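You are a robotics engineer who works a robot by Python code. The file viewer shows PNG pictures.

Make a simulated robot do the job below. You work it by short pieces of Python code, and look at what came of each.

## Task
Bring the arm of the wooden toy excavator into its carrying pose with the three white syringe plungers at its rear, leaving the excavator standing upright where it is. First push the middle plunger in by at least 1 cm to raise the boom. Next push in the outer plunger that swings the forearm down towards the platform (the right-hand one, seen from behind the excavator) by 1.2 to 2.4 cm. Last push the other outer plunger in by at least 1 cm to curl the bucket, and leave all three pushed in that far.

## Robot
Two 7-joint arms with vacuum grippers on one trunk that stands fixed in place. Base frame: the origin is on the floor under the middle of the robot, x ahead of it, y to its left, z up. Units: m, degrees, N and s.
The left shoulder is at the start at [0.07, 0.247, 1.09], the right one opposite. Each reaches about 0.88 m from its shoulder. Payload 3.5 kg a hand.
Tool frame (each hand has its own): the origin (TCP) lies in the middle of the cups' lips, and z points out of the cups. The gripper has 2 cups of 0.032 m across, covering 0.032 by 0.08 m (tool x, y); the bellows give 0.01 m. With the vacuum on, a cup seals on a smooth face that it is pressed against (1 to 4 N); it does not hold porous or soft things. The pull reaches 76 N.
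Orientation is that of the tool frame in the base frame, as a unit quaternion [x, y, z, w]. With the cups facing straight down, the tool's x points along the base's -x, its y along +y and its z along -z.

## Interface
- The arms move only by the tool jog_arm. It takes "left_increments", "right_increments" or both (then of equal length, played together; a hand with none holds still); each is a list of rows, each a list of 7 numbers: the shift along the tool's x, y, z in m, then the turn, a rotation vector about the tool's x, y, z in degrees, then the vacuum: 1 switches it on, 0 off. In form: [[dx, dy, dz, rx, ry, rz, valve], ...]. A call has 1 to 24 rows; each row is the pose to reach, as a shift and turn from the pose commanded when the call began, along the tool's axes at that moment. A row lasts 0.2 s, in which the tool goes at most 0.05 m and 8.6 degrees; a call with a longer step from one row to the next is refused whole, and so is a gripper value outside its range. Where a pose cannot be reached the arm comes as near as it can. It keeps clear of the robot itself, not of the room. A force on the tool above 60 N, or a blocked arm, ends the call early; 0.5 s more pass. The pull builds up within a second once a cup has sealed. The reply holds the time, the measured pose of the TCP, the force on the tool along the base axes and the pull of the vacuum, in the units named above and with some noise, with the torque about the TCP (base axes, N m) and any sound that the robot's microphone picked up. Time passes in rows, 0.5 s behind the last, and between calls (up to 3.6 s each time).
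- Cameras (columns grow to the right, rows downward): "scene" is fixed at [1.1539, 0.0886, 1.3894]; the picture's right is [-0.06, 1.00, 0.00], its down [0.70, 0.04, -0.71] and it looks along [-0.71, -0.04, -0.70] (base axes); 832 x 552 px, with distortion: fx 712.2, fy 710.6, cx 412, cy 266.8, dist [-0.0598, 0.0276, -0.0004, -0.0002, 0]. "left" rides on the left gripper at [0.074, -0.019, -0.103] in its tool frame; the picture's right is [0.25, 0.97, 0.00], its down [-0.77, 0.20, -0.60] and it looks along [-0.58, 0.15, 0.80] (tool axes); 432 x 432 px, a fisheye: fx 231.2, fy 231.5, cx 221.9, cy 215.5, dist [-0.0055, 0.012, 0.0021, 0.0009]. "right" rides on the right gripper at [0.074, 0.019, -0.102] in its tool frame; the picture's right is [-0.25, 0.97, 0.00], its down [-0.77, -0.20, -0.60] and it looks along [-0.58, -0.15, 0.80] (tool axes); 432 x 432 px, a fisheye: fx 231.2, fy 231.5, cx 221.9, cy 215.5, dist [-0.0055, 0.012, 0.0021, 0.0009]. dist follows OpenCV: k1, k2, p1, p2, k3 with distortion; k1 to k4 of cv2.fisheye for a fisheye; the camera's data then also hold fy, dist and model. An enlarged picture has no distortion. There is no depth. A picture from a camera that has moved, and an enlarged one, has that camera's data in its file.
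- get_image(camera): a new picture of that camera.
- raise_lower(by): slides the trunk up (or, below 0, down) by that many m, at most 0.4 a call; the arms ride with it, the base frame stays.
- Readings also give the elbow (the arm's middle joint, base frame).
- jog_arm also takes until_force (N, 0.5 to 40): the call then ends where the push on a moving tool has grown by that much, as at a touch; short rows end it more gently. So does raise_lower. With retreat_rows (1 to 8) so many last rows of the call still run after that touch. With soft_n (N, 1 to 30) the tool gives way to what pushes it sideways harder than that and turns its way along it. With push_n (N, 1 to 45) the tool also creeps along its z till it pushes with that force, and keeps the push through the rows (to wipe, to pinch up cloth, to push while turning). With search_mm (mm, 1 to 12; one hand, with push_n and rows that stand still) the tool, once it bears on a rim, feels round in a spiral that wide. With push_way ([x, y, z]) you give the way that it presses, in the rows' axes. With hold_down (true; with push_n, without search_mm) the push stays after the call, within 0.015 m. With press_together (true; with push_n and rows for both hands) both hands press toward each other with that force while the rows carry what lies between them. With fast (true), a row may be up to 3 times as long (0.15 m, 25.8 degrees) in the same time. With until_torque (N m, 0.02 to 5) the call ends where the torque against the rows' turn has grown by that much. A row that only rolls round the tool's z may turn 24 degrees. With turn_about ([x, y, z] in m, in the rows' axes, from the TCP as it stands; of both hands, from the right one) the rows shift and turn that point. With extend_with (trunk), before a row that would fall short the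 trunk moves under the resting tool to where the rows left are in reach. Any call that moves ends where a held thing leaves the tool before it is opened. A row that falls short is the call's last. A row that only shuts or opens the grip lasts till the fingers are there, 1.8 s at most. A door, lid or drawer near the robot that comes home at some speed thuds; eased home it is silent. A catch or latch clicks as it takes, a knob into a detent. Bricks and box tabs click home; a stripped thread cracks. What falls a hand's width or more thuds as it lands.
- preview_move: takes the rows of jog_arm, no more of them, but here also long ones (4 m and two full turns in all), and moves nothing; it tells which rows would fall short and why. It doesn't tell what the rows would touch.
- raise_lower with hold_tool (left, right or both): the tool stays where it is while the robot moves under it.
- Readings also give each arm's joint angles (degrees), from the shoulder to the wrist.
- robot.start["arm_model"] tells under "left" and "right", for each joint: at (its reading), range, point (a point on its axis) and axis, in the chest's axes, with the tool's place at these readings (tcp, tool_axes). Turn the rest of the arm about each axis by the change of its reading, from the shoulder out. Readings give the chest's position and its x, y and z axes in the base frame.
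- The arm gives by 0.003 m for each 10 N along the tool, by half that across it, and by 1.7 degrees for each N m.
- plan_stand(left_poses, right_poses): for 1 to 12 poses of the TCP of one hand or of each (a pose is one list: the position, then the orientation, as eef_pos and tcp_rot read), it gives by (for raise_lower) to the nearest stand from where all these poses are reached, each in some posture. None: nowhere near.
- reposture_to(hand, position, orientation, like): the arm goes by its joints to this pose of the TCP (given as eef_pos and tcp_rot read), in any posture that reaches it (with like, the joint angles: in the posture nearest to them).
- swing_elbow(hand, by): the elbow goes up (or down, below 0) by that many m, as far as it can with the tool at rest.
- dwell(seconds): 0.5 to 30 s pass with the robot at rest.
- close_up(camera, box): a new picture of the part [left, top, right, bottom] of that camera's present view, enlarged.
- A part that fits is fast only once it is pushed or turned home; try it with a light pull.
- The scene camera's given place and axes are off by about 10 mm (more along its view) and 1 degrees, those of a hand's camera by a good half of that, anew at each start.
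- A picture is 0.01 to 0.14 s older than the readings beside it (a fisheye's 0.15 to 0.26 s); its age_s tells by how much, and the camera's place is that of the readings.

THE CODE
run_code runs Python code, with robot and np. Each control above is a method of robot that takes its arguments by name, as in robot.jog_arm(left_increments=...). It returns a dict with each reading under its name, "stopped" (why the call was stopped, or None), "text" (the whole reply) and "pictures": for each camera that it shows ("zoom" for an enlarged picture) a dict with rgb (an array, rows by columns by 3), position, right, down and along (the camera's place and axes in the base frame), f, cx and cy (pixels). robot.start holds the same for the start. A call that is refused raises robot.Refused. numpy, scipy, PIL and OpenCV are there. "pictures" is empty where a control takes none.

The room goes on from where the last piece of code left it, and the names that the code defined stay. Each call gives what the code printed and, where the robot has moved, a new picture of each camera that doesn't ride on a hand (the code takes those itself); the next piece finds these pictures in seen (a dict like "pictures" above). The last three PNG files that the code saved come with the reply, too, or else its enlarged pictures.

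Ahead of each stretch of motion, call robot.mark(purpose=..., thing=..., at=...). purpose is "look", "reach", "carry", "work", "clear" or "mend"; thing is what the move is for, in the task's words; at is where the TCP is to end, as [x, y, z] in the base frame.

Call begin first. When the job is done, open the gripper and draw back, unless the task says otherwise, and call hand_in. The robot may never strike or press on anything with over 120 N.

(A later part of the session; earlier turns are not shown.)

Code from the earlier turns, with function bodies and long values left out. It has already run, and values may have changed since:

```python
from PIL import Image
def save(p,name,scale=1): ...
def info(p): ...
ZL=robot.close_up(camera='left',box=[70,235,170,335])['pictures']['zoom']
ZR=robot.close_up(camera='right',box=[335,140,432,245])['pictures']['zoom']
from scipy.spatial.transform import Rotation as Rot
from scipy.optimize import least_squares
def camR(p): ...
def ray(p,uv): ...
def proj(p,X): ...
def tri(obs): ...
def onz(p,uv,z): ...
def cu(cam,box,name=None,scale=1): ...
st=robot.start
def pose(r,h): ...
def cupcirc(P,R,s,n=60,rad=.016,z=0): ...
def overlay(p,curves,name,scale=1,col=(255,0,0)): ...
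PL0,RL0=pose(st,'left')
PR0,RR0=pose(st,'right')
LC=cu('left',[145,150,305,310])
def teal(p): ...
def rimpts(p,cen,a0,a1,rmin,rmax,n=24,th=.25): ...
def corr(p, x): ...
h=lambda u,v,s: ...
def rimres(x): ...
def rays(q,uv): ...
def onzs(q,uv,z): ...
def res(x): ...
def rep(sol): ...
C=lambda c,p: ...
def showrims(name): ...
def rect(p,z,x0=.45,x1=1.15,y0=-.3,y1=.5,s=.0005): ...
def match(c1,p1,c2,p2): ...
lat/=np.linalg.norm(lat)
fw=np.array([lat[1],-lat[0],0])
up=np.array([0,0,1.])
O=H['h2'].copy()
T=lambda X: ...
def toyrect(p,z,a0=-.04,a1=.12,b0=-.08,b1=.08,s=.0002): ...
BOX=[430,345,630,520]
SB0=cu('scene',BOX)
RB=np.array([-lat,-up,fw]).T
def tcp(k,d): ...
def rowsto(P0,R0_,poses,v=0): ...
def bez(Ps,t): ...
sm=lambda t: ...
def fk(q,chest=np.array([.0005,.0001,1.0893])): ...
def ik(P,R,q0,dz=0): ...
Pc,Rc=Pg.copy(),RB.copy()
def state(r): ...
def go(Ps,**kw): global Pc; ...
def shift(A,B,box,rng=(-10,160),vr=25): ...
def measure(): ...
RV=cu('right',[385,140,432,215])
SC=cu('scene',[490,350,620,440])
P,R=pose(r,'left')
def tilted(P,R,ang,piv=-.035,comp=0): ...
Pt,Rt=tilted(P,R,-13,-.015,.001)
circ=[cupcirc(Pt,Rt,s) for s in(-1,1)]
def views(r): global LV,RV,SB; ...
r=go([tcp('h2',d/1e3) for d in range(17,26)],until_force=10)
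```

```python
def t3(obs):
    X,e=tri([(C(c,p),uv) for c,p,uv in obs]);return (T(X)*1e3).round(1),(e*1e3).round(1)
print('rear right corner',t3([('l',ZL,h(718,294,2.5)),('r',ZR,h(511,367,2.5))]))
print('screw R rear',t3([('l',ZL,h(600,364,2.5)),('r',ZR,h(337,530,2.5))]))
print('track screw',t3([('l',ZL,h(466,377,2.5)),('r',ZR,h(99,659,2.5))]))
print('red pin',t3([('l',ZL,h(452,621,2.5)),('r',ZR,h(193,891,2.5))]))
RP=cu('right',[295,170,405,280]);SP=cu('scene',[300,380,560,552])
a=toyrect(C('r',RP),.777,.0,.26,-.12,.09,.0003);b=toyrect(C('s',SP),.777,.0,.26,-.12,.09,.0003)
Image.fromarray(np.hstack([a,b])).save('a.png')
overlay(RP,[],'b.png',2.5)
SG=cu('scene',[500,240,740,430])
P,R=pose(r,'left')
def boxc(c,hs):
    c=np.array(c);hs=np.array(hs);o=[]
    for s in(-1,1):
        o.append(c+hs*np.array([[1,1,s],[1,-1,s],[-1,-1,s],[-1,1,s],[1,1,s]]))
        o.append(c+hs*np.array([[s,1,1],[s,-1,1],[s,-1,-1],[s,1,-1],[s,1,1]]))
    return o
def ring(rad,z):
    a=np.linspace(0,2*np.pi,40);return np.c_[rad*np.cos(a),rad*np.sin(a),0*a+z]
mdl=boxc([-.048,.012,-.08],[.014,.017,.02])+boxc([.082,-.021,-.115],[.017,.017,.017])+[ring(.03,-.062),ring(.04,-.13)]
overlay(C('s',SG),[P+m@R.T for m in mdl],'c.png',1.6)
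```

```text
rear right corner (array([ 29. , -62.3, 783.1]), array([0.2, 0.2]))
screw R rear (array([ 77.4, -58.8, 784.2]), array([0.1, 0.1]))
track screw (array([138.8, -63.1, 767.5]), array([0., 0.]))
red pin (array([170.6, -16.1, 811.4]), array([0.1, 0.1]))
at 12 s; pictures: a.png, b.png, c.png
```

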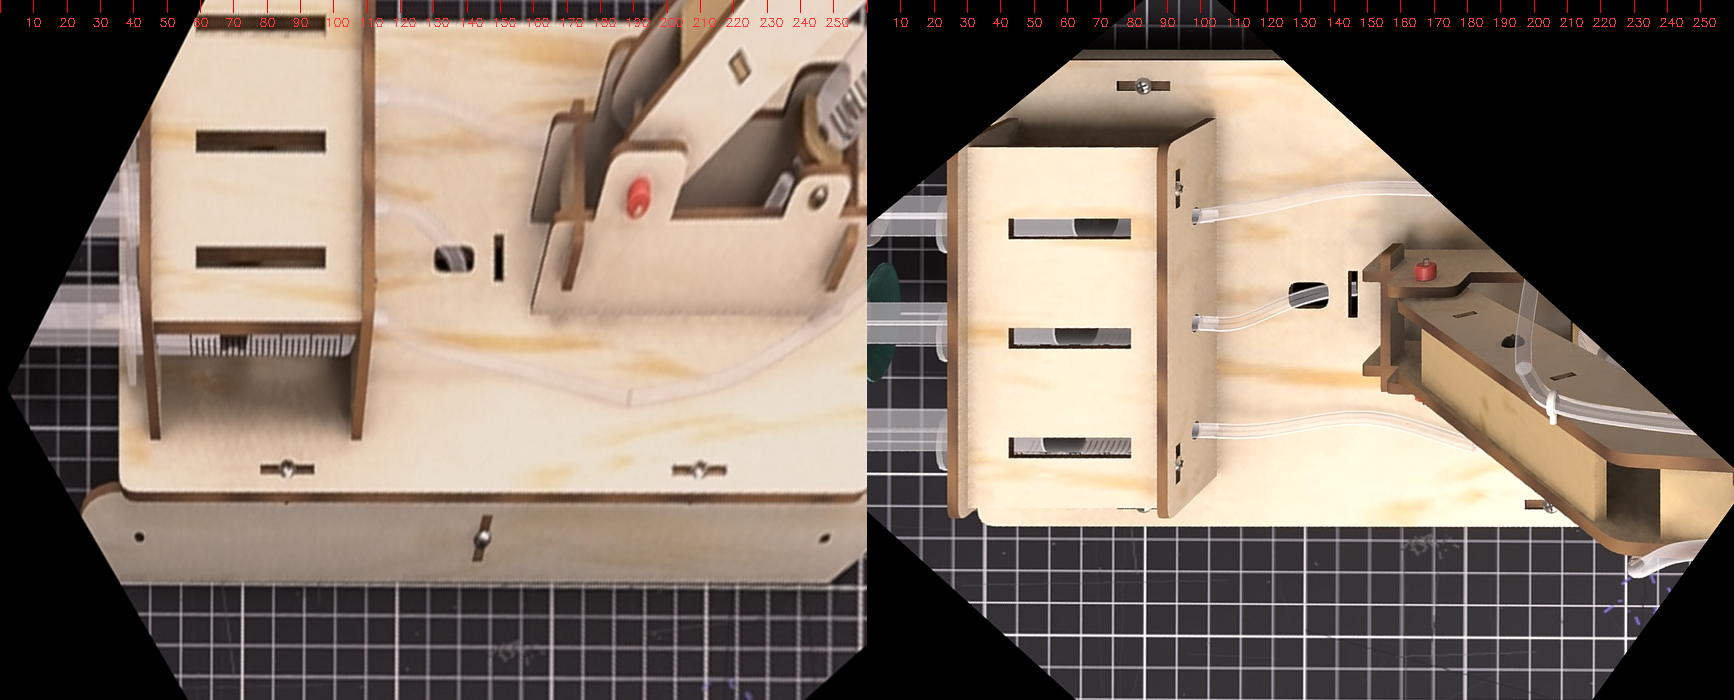

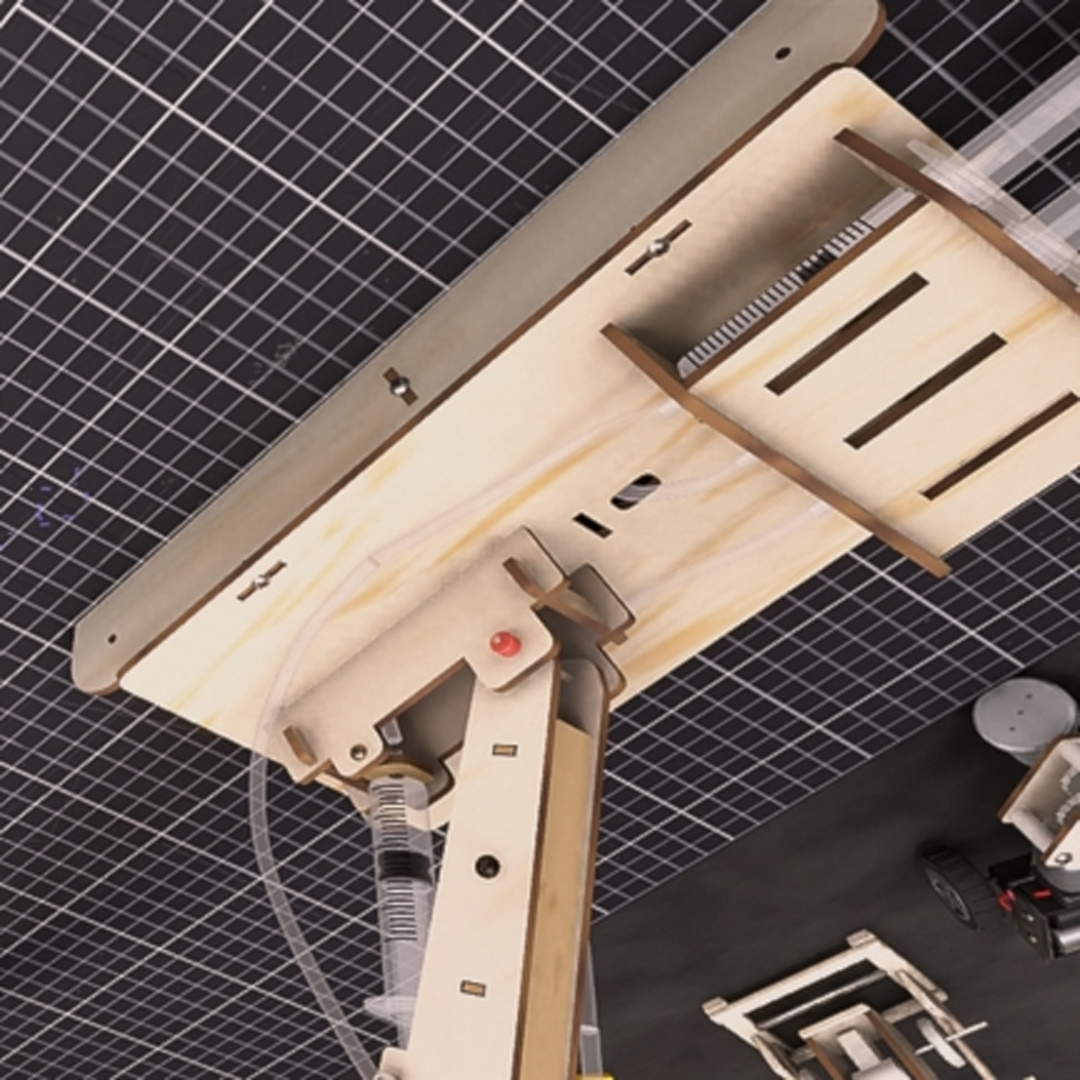

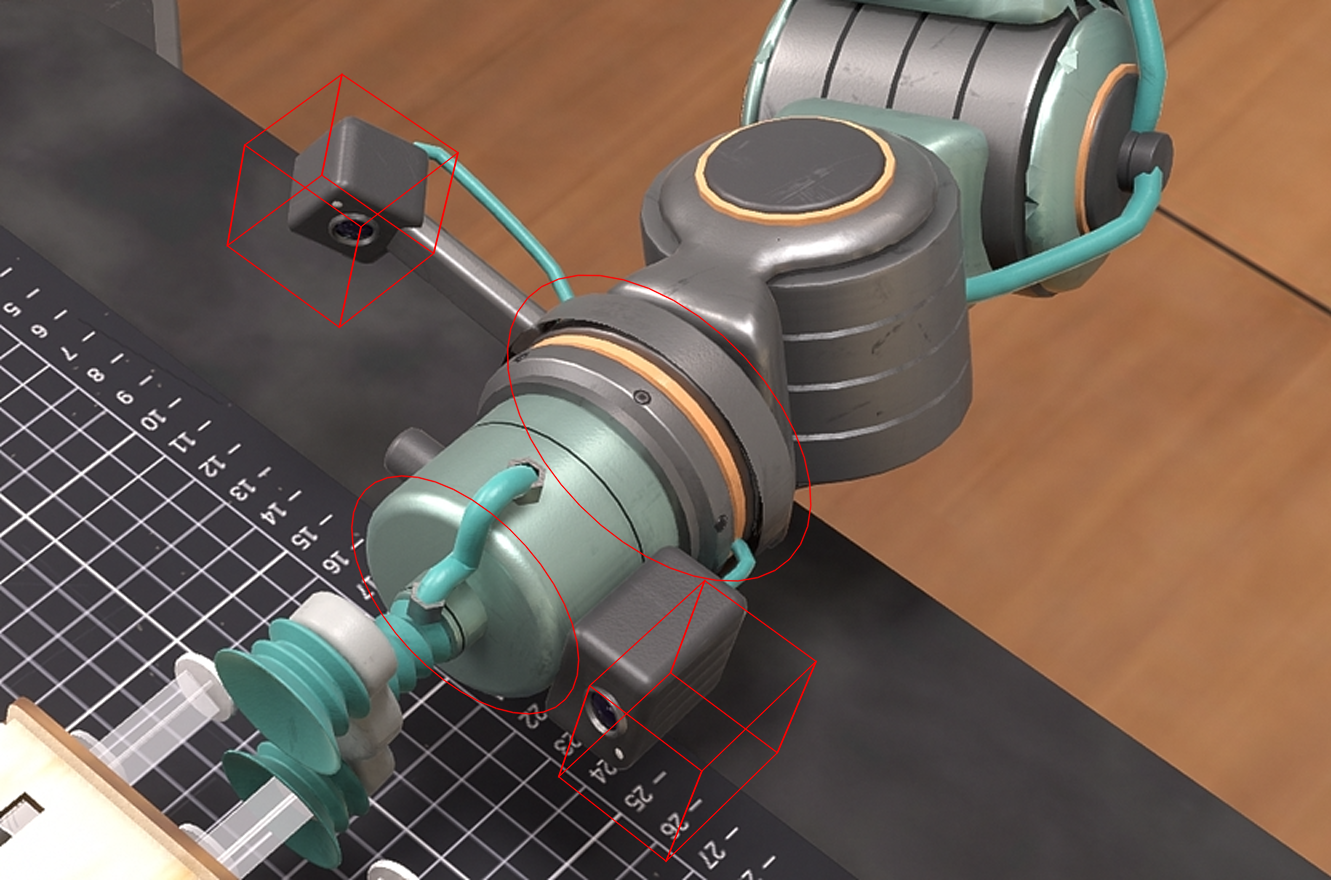

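```python
rL=r
# deflection of the cup bar, from the hand camera
PT,RT=np.zeros(3),np.eye(3)
q0=C('l',LC);camT=dict(LV);camT['position']=RL0.T@(q0['position']-PL0)
for k in('right','down','along'): camT[k]=RL0.T@q0[k]
uA=rimpts(LV,(62,280),200,350,30,80);uB=rimpts(LV,(238,342),195,255,30,75);uB=np.vstack([uB,rimpts(LV,(238,342),325,355,30,75,n=8,th=.4)])
def fr(x):
    Pt,Rt=tilted(PT,RT,x[0],x[1]/1e3,x[2]/1e3);out=[]
    for s,uv in((-1,uA),(1,uB)):
        o,d=rays(camT,uv);o=Rt.T@(o-Pt);d=d@Rt;X=o+d*((-0.0003-o[2])/d[:,2])[:,None]
        out.append((np.hypot(X[:,0],X[:,1]-s*.024)-.0164)*1e3/.1)
    return np.concatenate(out)
s=least_squares(fr,[-12,-15,2],loss='soft_l1');print('tilt,pivot,comp',s.x,np.median(abs(s.fun)))
Image.fromarray(np.hstack([toyrect(C('s',SB),.8114,0,.14,-.07,.07),toyrect(C('r',RV),.8114,0,.14,-.07,.07)])).save('a.png')
Image.fromarray(np.hstack([toyrect(C('s',SB),.8165,0,.14,-.07,.07),toyrect(C('r',RV),.8165,0,.14,-.07,.07)])).save('b.png')
W=lambda a,b,z:np.r_[(O+a*fw+b*lat)[:2],z]
def Rhold(th,az=None):
    hd=lat if az is None else np.array([np.cos(np.radians(az)),np.sin(np.radians(az)),0])
    t=np.radians(th);z=hd*np.sin(t)-up*np.cos(t);y=np.cross(up,hd);return np.array([np.cross(y,z),y,z]).T
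AM=st['arm_model']['right'];rg=np.array(AM['range'])
for th in(55,60,65):
  for dz in(-.12,-.18):
    Ph=W(.076,-.028,.82);Rh=Rhold(th);q=np.array(AM['at']);rvv=Rot.from_matrix(RR0.T@Rh).as_rotvec()
    for t in np.linspace(0,1,10): q,e,pp=ik((PR0+up*dz)*(1-t)+Ph*t,RR0@Rot.from_rotvec(rvv*t).as_matrix(),q,dz)
    print(th,dz,q.round(0),round(e,2),pp[3],pp[4],pp[5])
  print(robot.plan_stand(right_poses=[list(Ph)+list(Rot.from_matrix(Rh).as_quat())])['text'], robot.preview_move(right_increments=rowsto(PR0,RR0,[(Ph,Rh)]))['text'])
```

```text
tilt,pivot,comp [-12.8172 -18.1559   2.5204] 0.37851549121590417
55 -0.12 [105. -15.  27.  40.  -5. -16. -31.] 0.0 [ 0.4075 -0.1402  1.0289] [ 0.6249 -0.0219  0.9562] [0.6834 0.0213 0.9289]
55 -0.18 [110. -14.  29.  41.  -4. -21. -29.] 0.0 [ 0.4006 -0.1425  1.0025] [ 0.6223 -0.0214  0.951 ] [0.6834 0.0213 0.9289]
by: None every row is in reach
60 -0.12 [105. -13.  28.  44.  -8.  -9. -32.] 0.0 [ 0.41   -0.1496  1.0311] [ 0.6222 -0.0314  0.9443] [0.6771 0.015  0.9149]
60 -0.18 [111. -13.  30.  46.  -6. -13. -30.] 0.0 [ 0.4025 -0.153   1.0068] [ 0.6195 -0.0309  0.9397] [0.6771 0.015  0.9149]
by: None every row is in reach
65 -0.12 [104. -12.  28.  47. -11.  -2. -33.] 0.0 [ 0.4124 -0.1569  1.0289] [ 0.6202 -0.04    0.9305] [0.6718 0.0095 0.9002]
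65 -0.18 [111. -11.  30.  49.  -9.  -6. -31.] 0.0 [ 0.4048 -0.1613  1.0066] [ 0.6175 -0.0394  0.9267] [0.6718 0.0095 0.9002]
by: -0.2 every row is in reach
at 12 s; pictures: scene, a.png, b.png
```

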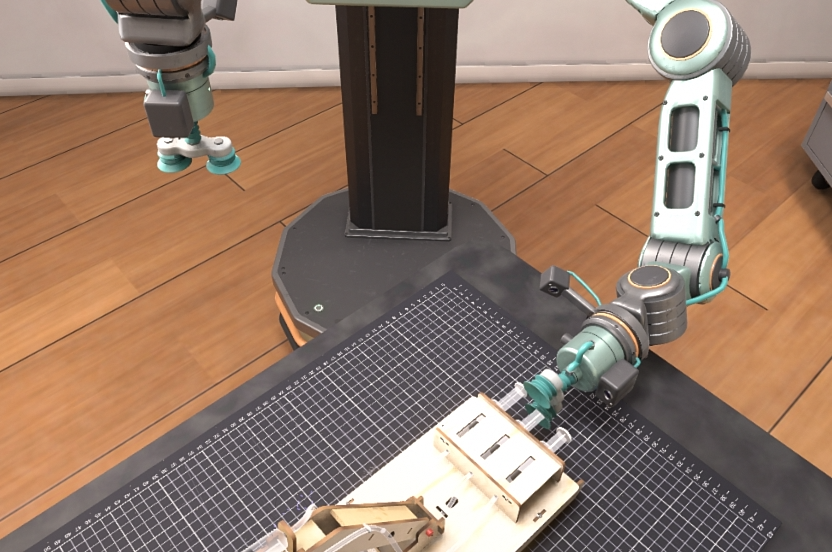

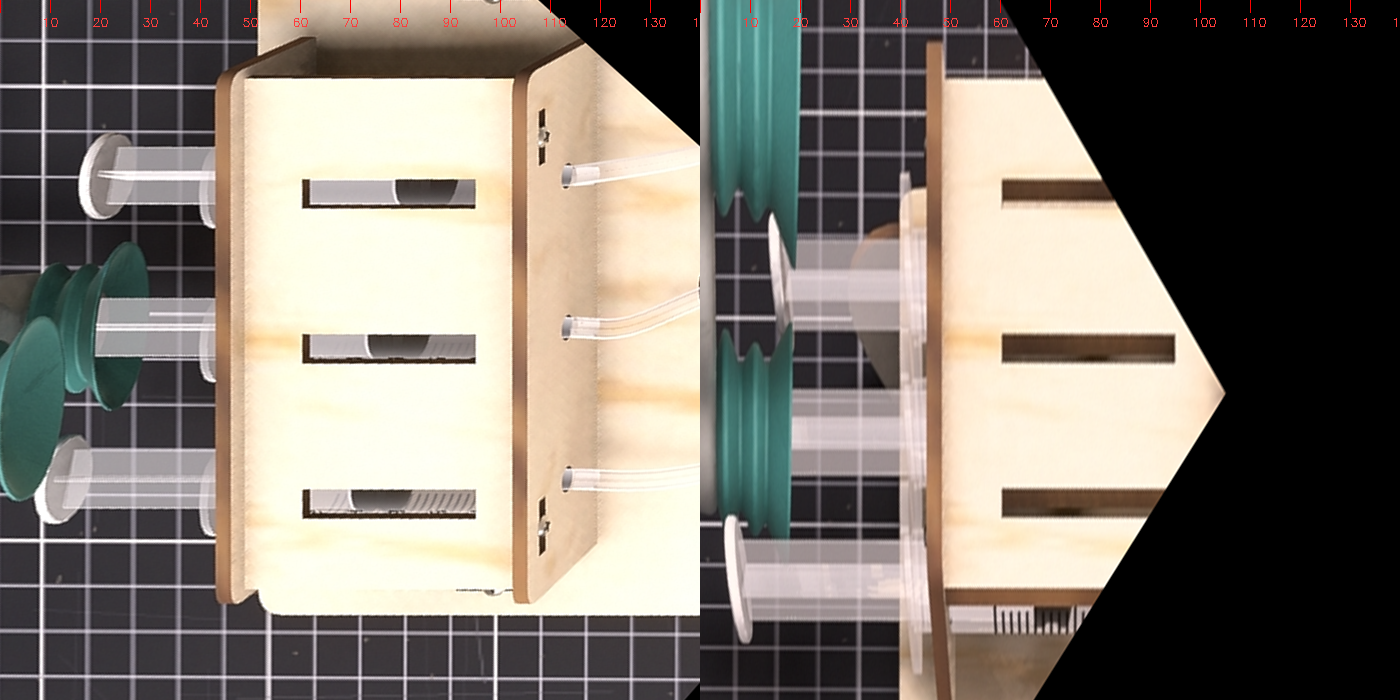

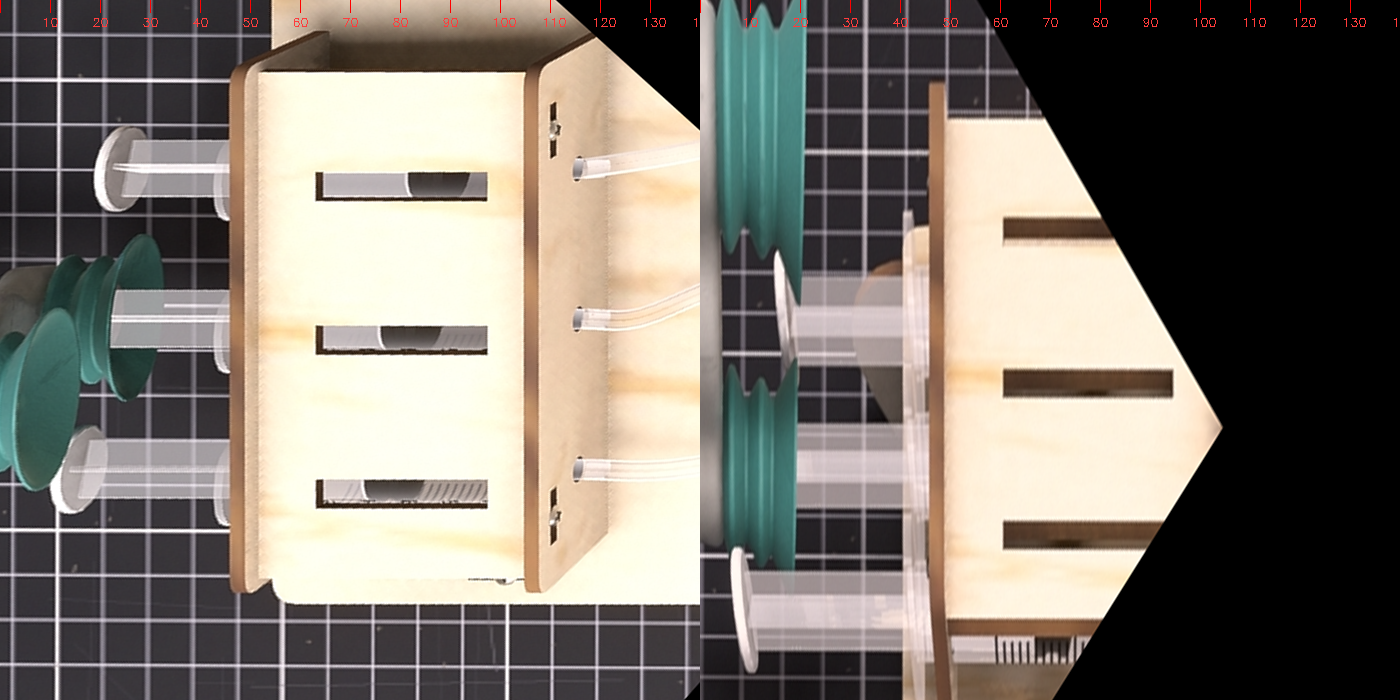

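```python
def Rroll(deg): return Rot.from_rotvec(-fw*np.radians(deg)).as_matrix()@RB   # upper cup leans toward +lat
print('upper cup direction',T(O-Rroll(18)[:,1]*.048)*1e3)
LAT={'h1':-.0303,'h2':.0006,'h3':.0317}
def lp(a,b,roll,z=.7990):
    R=Rroll(roll);return W(a,b,z)-R[:,1]*.024,R
def goL(poses,**kw):
    global Pc,Rc
    r=robot.jog_arm(left_increments=rowsto(Pc,Rc,poses),**kw)
    Pc,Rc=(poses[-1][0].copy(),poses[-1][1].copy()) if r['stopped'] is None else pose(r,'left')
    state(r);return r
def state(r):
    P,R=pose(r,'left');cup=P+R[:,1]*.024;F=np.array(r['left_ft_force'])
    print('L cup',(T(cup)*1e3).round(1),'rot',Rot.from_matrix(RB.T@R).as_rotvec(degrees=True).round(2),'F',round(F@fw,2),round(F@lat,2),F[2],'stopped',r['stopped'])
    P,R=pose(r,'right');F=np.array(r['right_ft_force'])
    print('R tcp',(T(P)*1e3).round(1),'rot',Rot.from_matrix(Rhold(52).T@R).as_rotvec(degrees=True).round(2),'F',round(F@fw,2),round(F@lat,2),F[2],'chest',r['chest position'][2])
ps=[lp(.025-.024*sm(i/7),0.0006*i/7,18*sm((i-2)/5),.7987) for i in range(1,8)]
robot.mark(purpose='mend',thing='middle plunger',at=[float(v) for v in ps[-1][0]])
r=goL(ps)
Rh=Rhold(52);Ppre=W(.077,-.031,.8165+.0126+.012)
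robot.mark(purpose='reach',thing='wooden toy excavator',at=[float(v) for v in Ppre])
r=robot.raise_lower(by=-.12,hold_tool='left');print(r['text']);state(r)
PRc,RRc=pose(r,'right')
rvv=Rot.from_matrix(RRc.T@Rh).as_rotvec();N=18
pathR=[(bez([PRc,PRc*.6+Ppre*.4+up*.03,Ppre-lat*.03+up*.03,Ppre],sm(i/N)),RRc@Rot.from_rotvec(rvv*sm(i/(N-3))).as_matrix()) for i in range(1,N+1)]
print(robot.preview_move(right_increments=rowsto(PRc,RRc,pathR+[(Ppre-up*.014+Rh[:,2]*.012,Rh)]))['text'])
views(r);measure()
```

```text
upper cup direction [  0.      14.8328 844.4175]
L cup [ -0.3   0.2 798.1] rot [ -0.19  -0.11 -17.99] F 0.14 0.71 0.7 stopped None
R tcp [ 145.1 -345.8  974.4] rot [20.51 49.19 42.06] F 0.35 0.21 0.2 chest 1.0893
clock: 16.3
left_eef_pos: [0.7638, 0.2109, 0.8219]
left_tcp_rot: [0.37, -0.604, 0.686, -0.166]
left_ft_force: [0.1, 0.7, 0.0]
left_ft_torque: [-0.02, -0.01, 0.0]
left_pull: 0.1
left_joint angles: [93.8, 38.4, 45.9, 70.6, -41.3, -7.9, 33.7]
left_elbow: [0.3659, 0.4533, 0.968]
right_eef_pos: [0.6179, -0.1421, 0.8533]
right_tcp_rot: [-0.001, 1.0, 0.0, 0.0]
right_ft_force: [-1.2, -0.4, -0.7]
right_ft_torque: [0.01, 0.01, 0.01]
right_pull: 0.1
right_joint angles: [134.9, -0.4, 22.4, 80.6, 26.5, -53.5, -5.4]
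right_elbow: [0.3429, -0.2302, 1.2007]
trunk travel left (down, up): [-0.466, 0.374]
chest position: [-0.0001, -0.0, 0.9691]
chest axes: [[1.0, 0.0, -0.0002], [0.0, 1.0, -0.0001], [0.0002, 0.0001, 1.0]]
L cup [ -0.5   0.2 799.1] rot [ -0.23   0.14 -17.89] F -0.42 0.57 0.0 stopped None
R tcp [ 144.4 -345.9  853.3] rot [20.46 49.21 41.95] F -0.57 -1.13 -0.7 chest 0.9691
every row is in reach
toy (np.float64(8.6), np.float64(0.8), 0.96) (np.float64(9.0), np.float64(0.8), 0.99)
pistons L,M,R (np.float64(8.6), np.float64(0.6), 1.0) (np.float64(8.4), np.float64(0.6), 1.0) (np.float64(8.8), np.float64(0.6), 0.99)
heads L,M,R (np.float64(8.6), np.float64(0.4), 0.98) (np.float64(8.4), np.float64(0.4), 0.97) (np.float64(8.8), np.float64(0.4), 0.95)
at 16 s; pictures: scene, a.png, c.png
```

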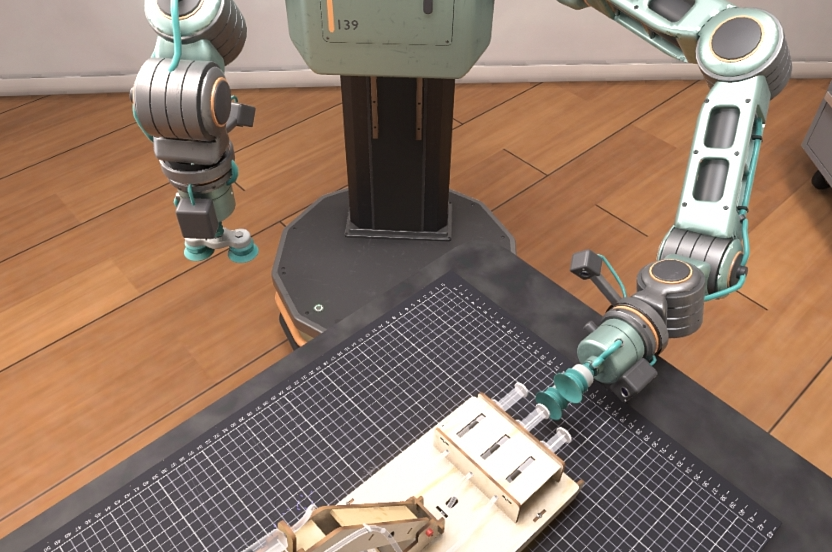

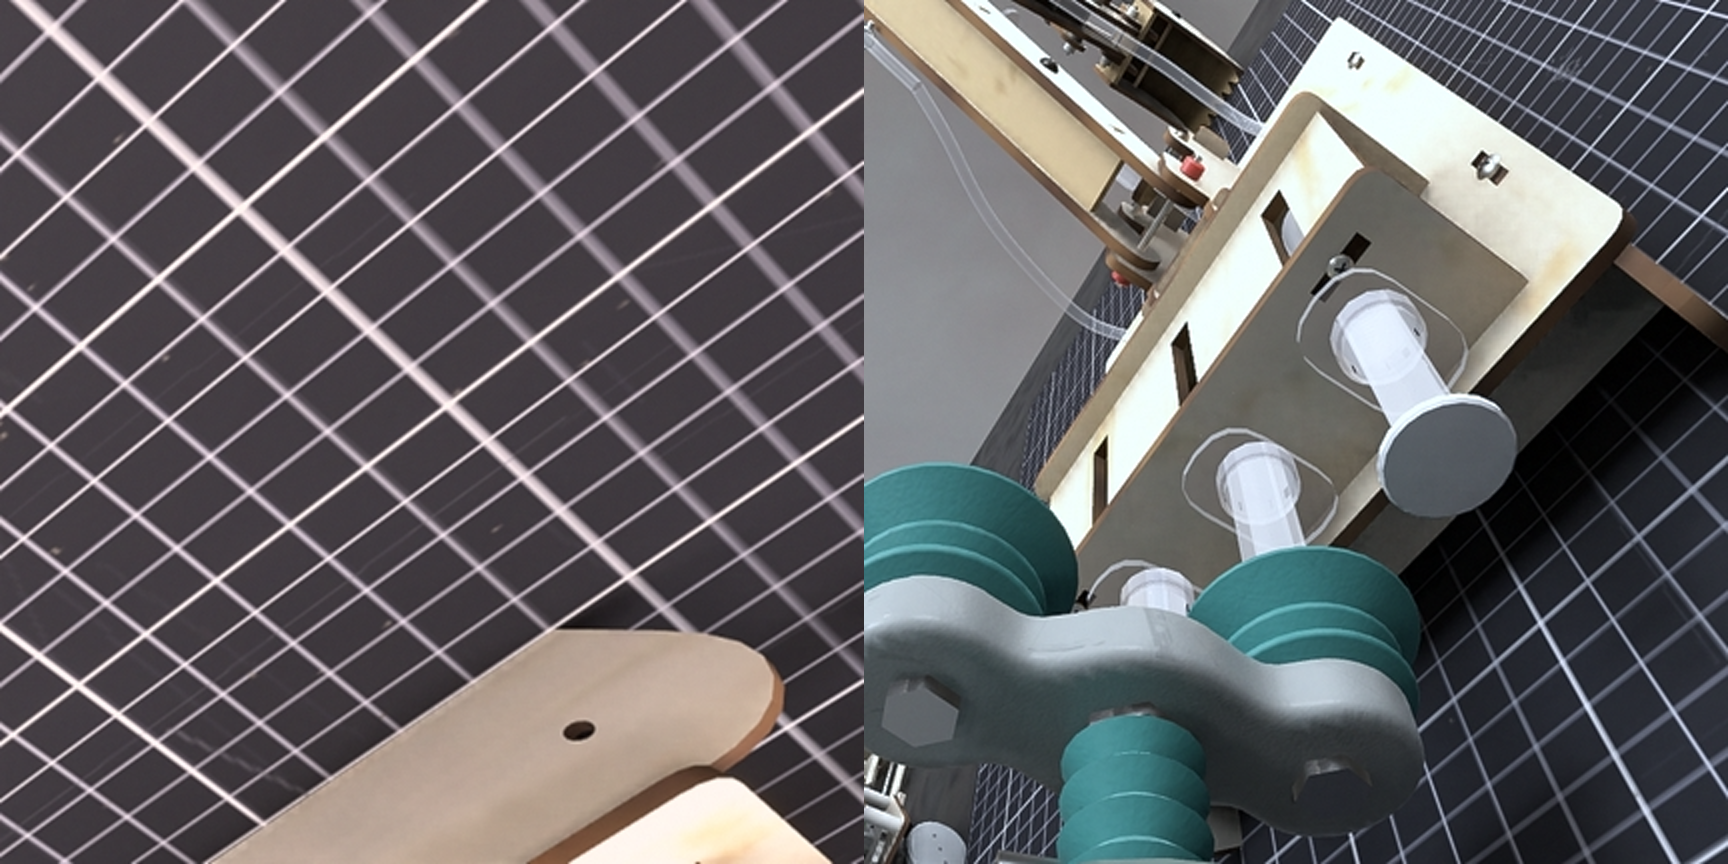

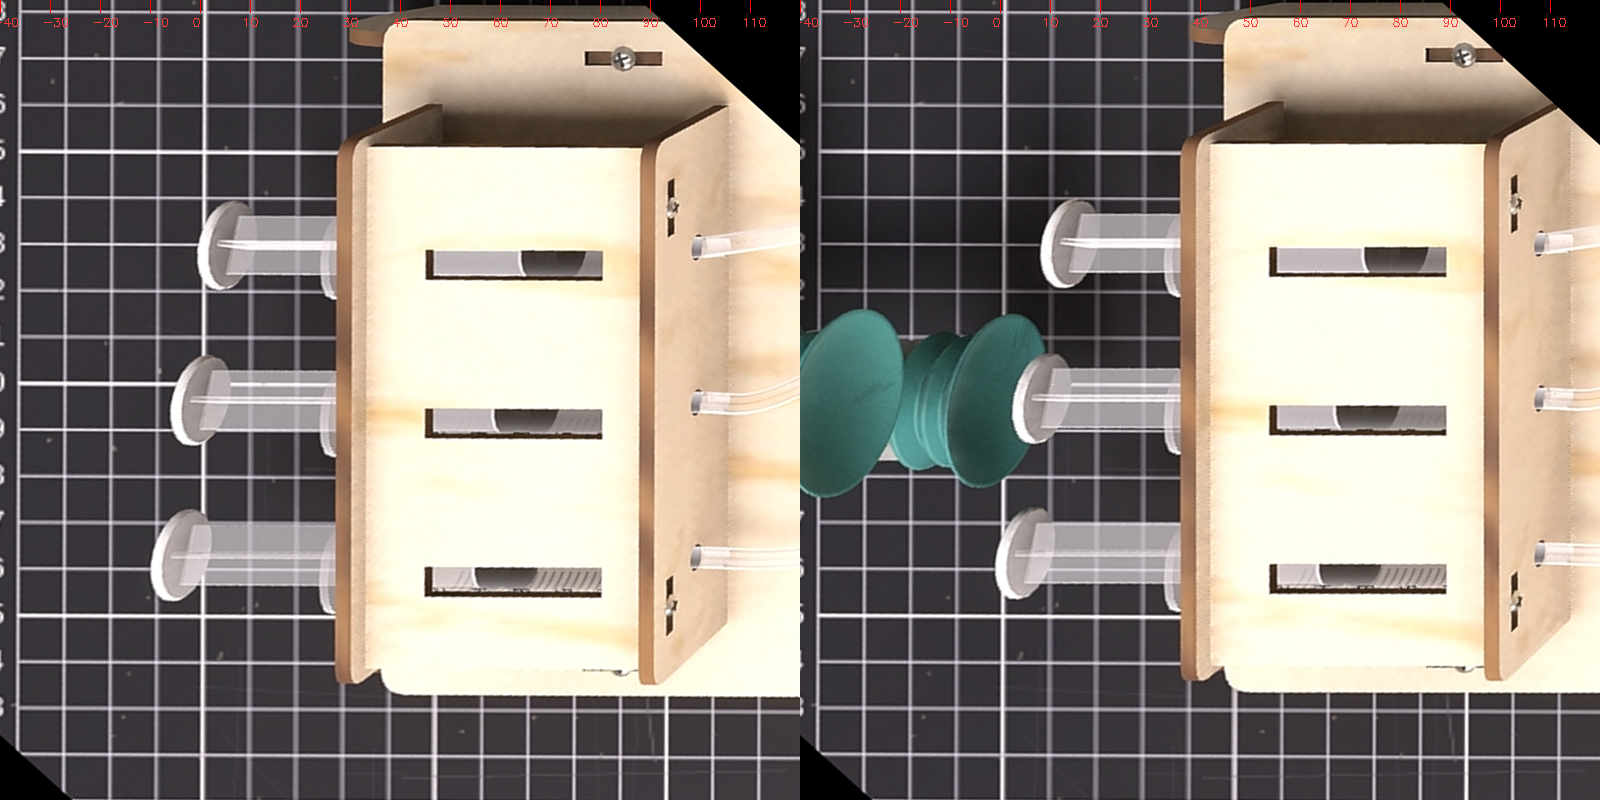

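```python
RF1=robot.get_image(camera='right')['pictures']['right']
def goR(poses,**kw):
    global PRc,RRc
    r=robot.jog_arm(right_increments=rowsto(PRc,RRc,poses),**kw)
    PRc,RRc=(poses[-1][0].copy(),poses[-1][1].copy()) if r['stopped'] is None and 'push_n' not in kw else (pose(r,'right')[0],poses[-1][1].copy())
    state(r);return r
robot.mark(purpose='reach',thing='wooden toy excavator',at=[float(v) for v in Ppre])
r=goR(pathR);print(r['right_joint angles'])
def views(r):
    global SB,LV,RV
    SB=cu('scene',BOX);LV=cu('left',[130,80,320,270]);RV=cu('right',[120,90,310,280])
    Image.fromarray(np.hstack([overlay(RV,[],None,2),overlay(LV,[],None,2)])).save('a.png')
    Image.fromarray(np.hstack([toyrect(C('s',SB0),.7987),toyrect(C('s',SB),.7987)])).save('c.png')
views(r)
P,R=pose(r,'right');SH=cu('scene',[400,320,600,453])
overlay(C('s',SH),[cupcirc(P,R,s) for s in(-1,1)]+[cupcirc(P-up*.012,R,s) for s in(-1,1)],'b.png',1.5)
```

```text
L cup [ -0.5   0.8 798.4] rot [ -0.23   0.14 -17.89] F -0.35 0.21 0.3 stopped None
R tcp [ 79.5 -31.2 841.5] rot [-0.28  0.08  0.15] F -0.36 -0.35 0.4 chest 0.969
[106.5, -15.5, 27.4, 38.0, -3.3, -22.4, -29.6]
at 20 s; pictures: scene, a.png, c.png, b.png
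```

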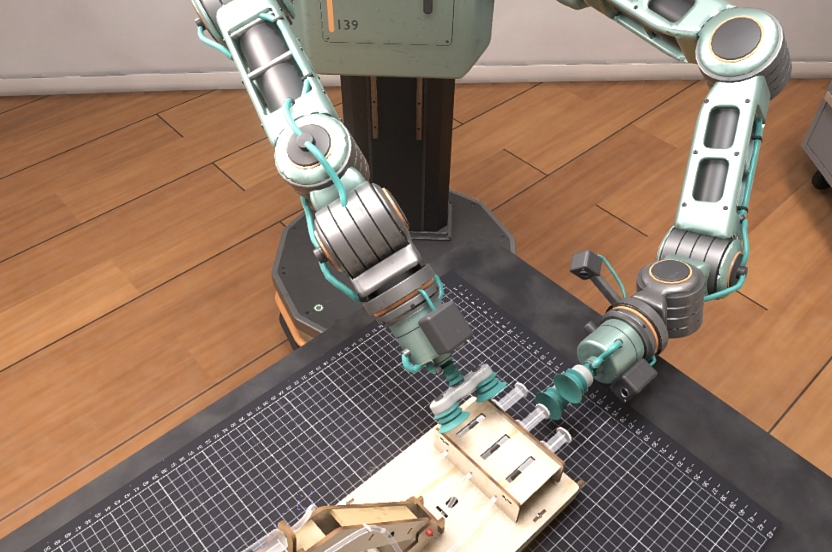

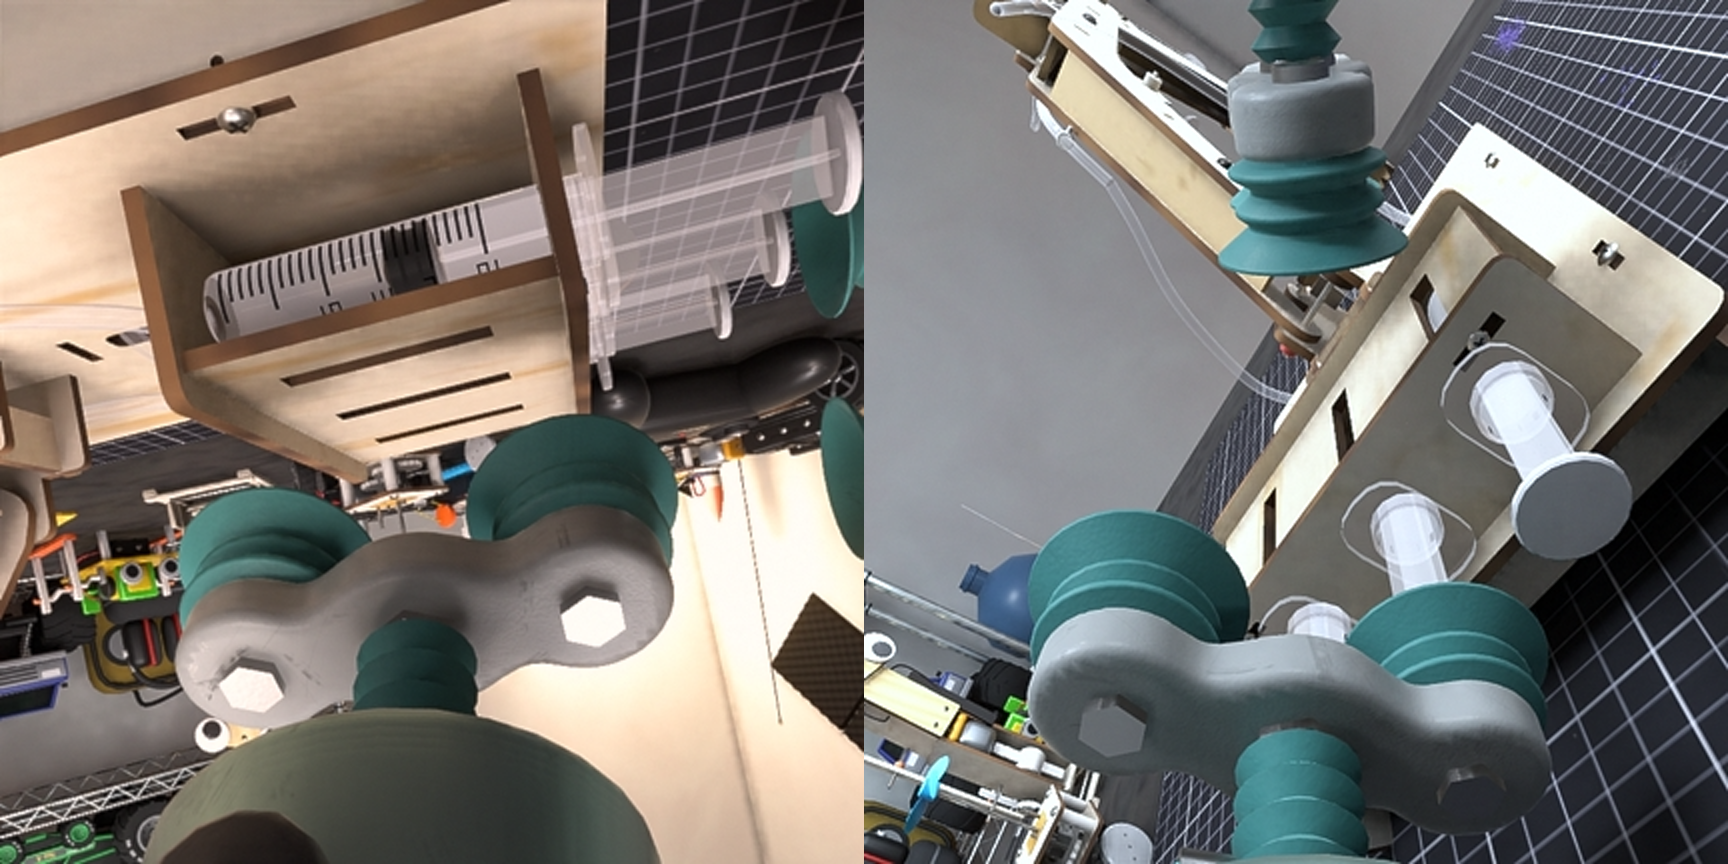

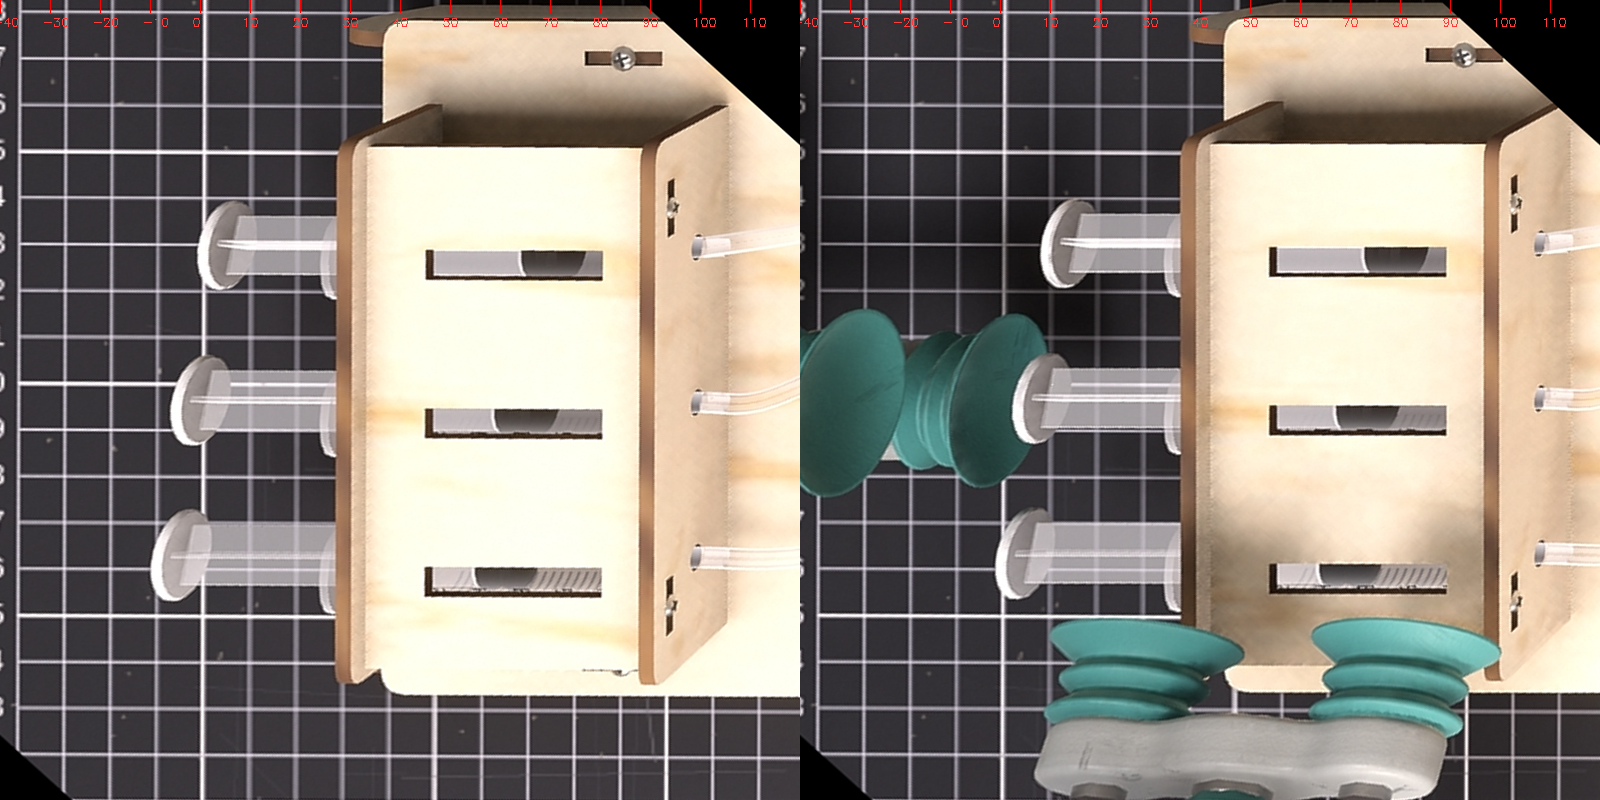

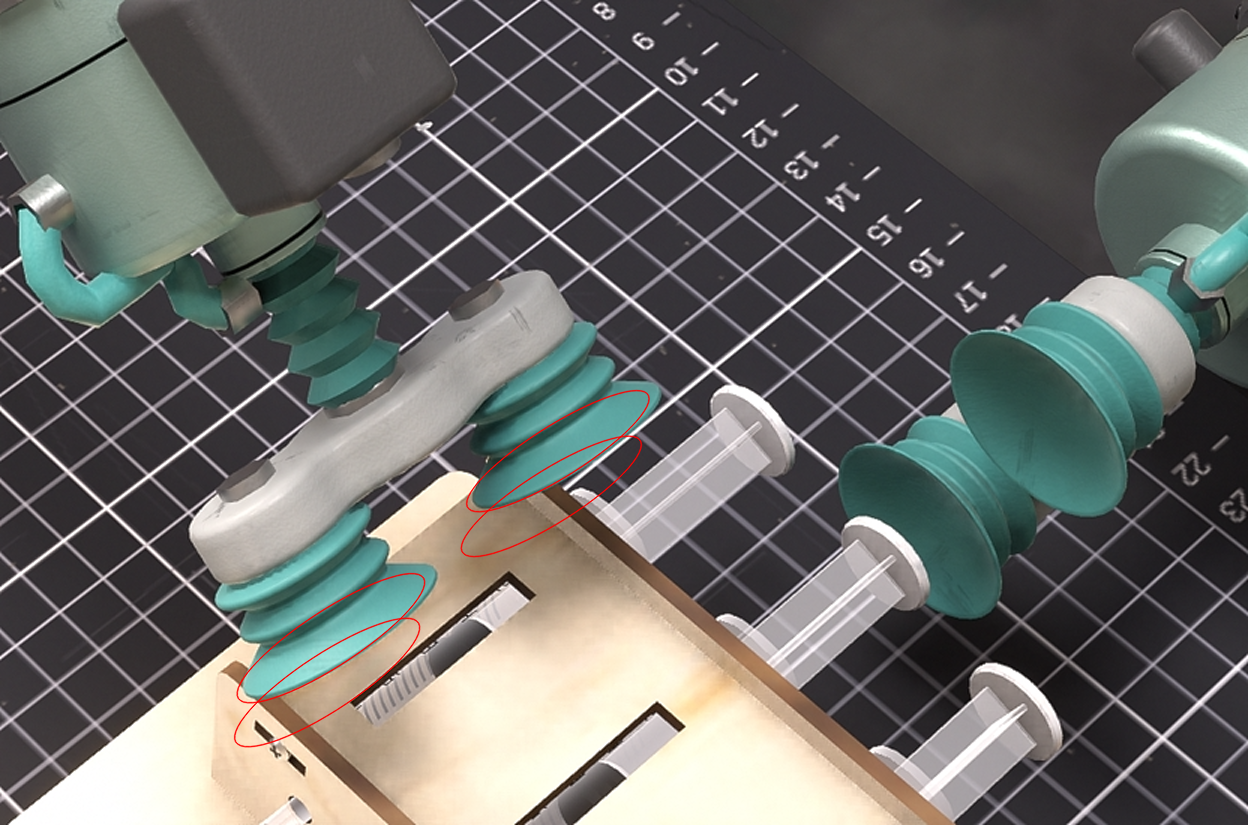

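```python
Pt=W(.077,-.029,.8285)
ps=[(Ppre+(Pt-Ppre)*i/5,Rh) for i in range(1,6)]+[(Pt+Rh[:,2]*.0015*i,Rh) for i in range(1,8)]
robot.mark(purpose='work',thing='wooden toy excavator',at=[float(v) for v in ps[-1][0]])
r=goR(ps,until_force=8)
views(r);measure()
P,R=pose(r,'right');SH=cu('scene',[400,320,600,453])
overlay(C('s',SH),[cupcirc(P,R,s) for s in(-1,1)],'b.png',1.5)
```

```text
L cup [ -0.5   0.6 798.6] rot [ -0.23   0.14 -17.89] F -0.5 -0.49 0.4 stopped None
R tcp [ 78.6 -20.2 823.9] rot [-0.28  0.08  0.15] F -0.64 -0.35 1.6 chest 0.969
toy (np.float64(8.6), np.float64(0.8), 0.97) (np.float64(9.0), np.float64(0.8), 0.33)
pistons L,M,R (np.float64(8.6), np.float64(0.6), 1.0) (np.float64(8.4), np.float64(0.6), 0.99) (np.float64(8.8), np.float64(0.6), 0.99)
heads L,M,R (np.float64(8.6), np.float64(0.4), 0.98) (np.float64(8.2), np.float64(0.4), 0.97) (np.float64(8.8), np.float64(0.4), 0.94)
at 23 s; pictures: scene, a.png, c.png, b.png
```

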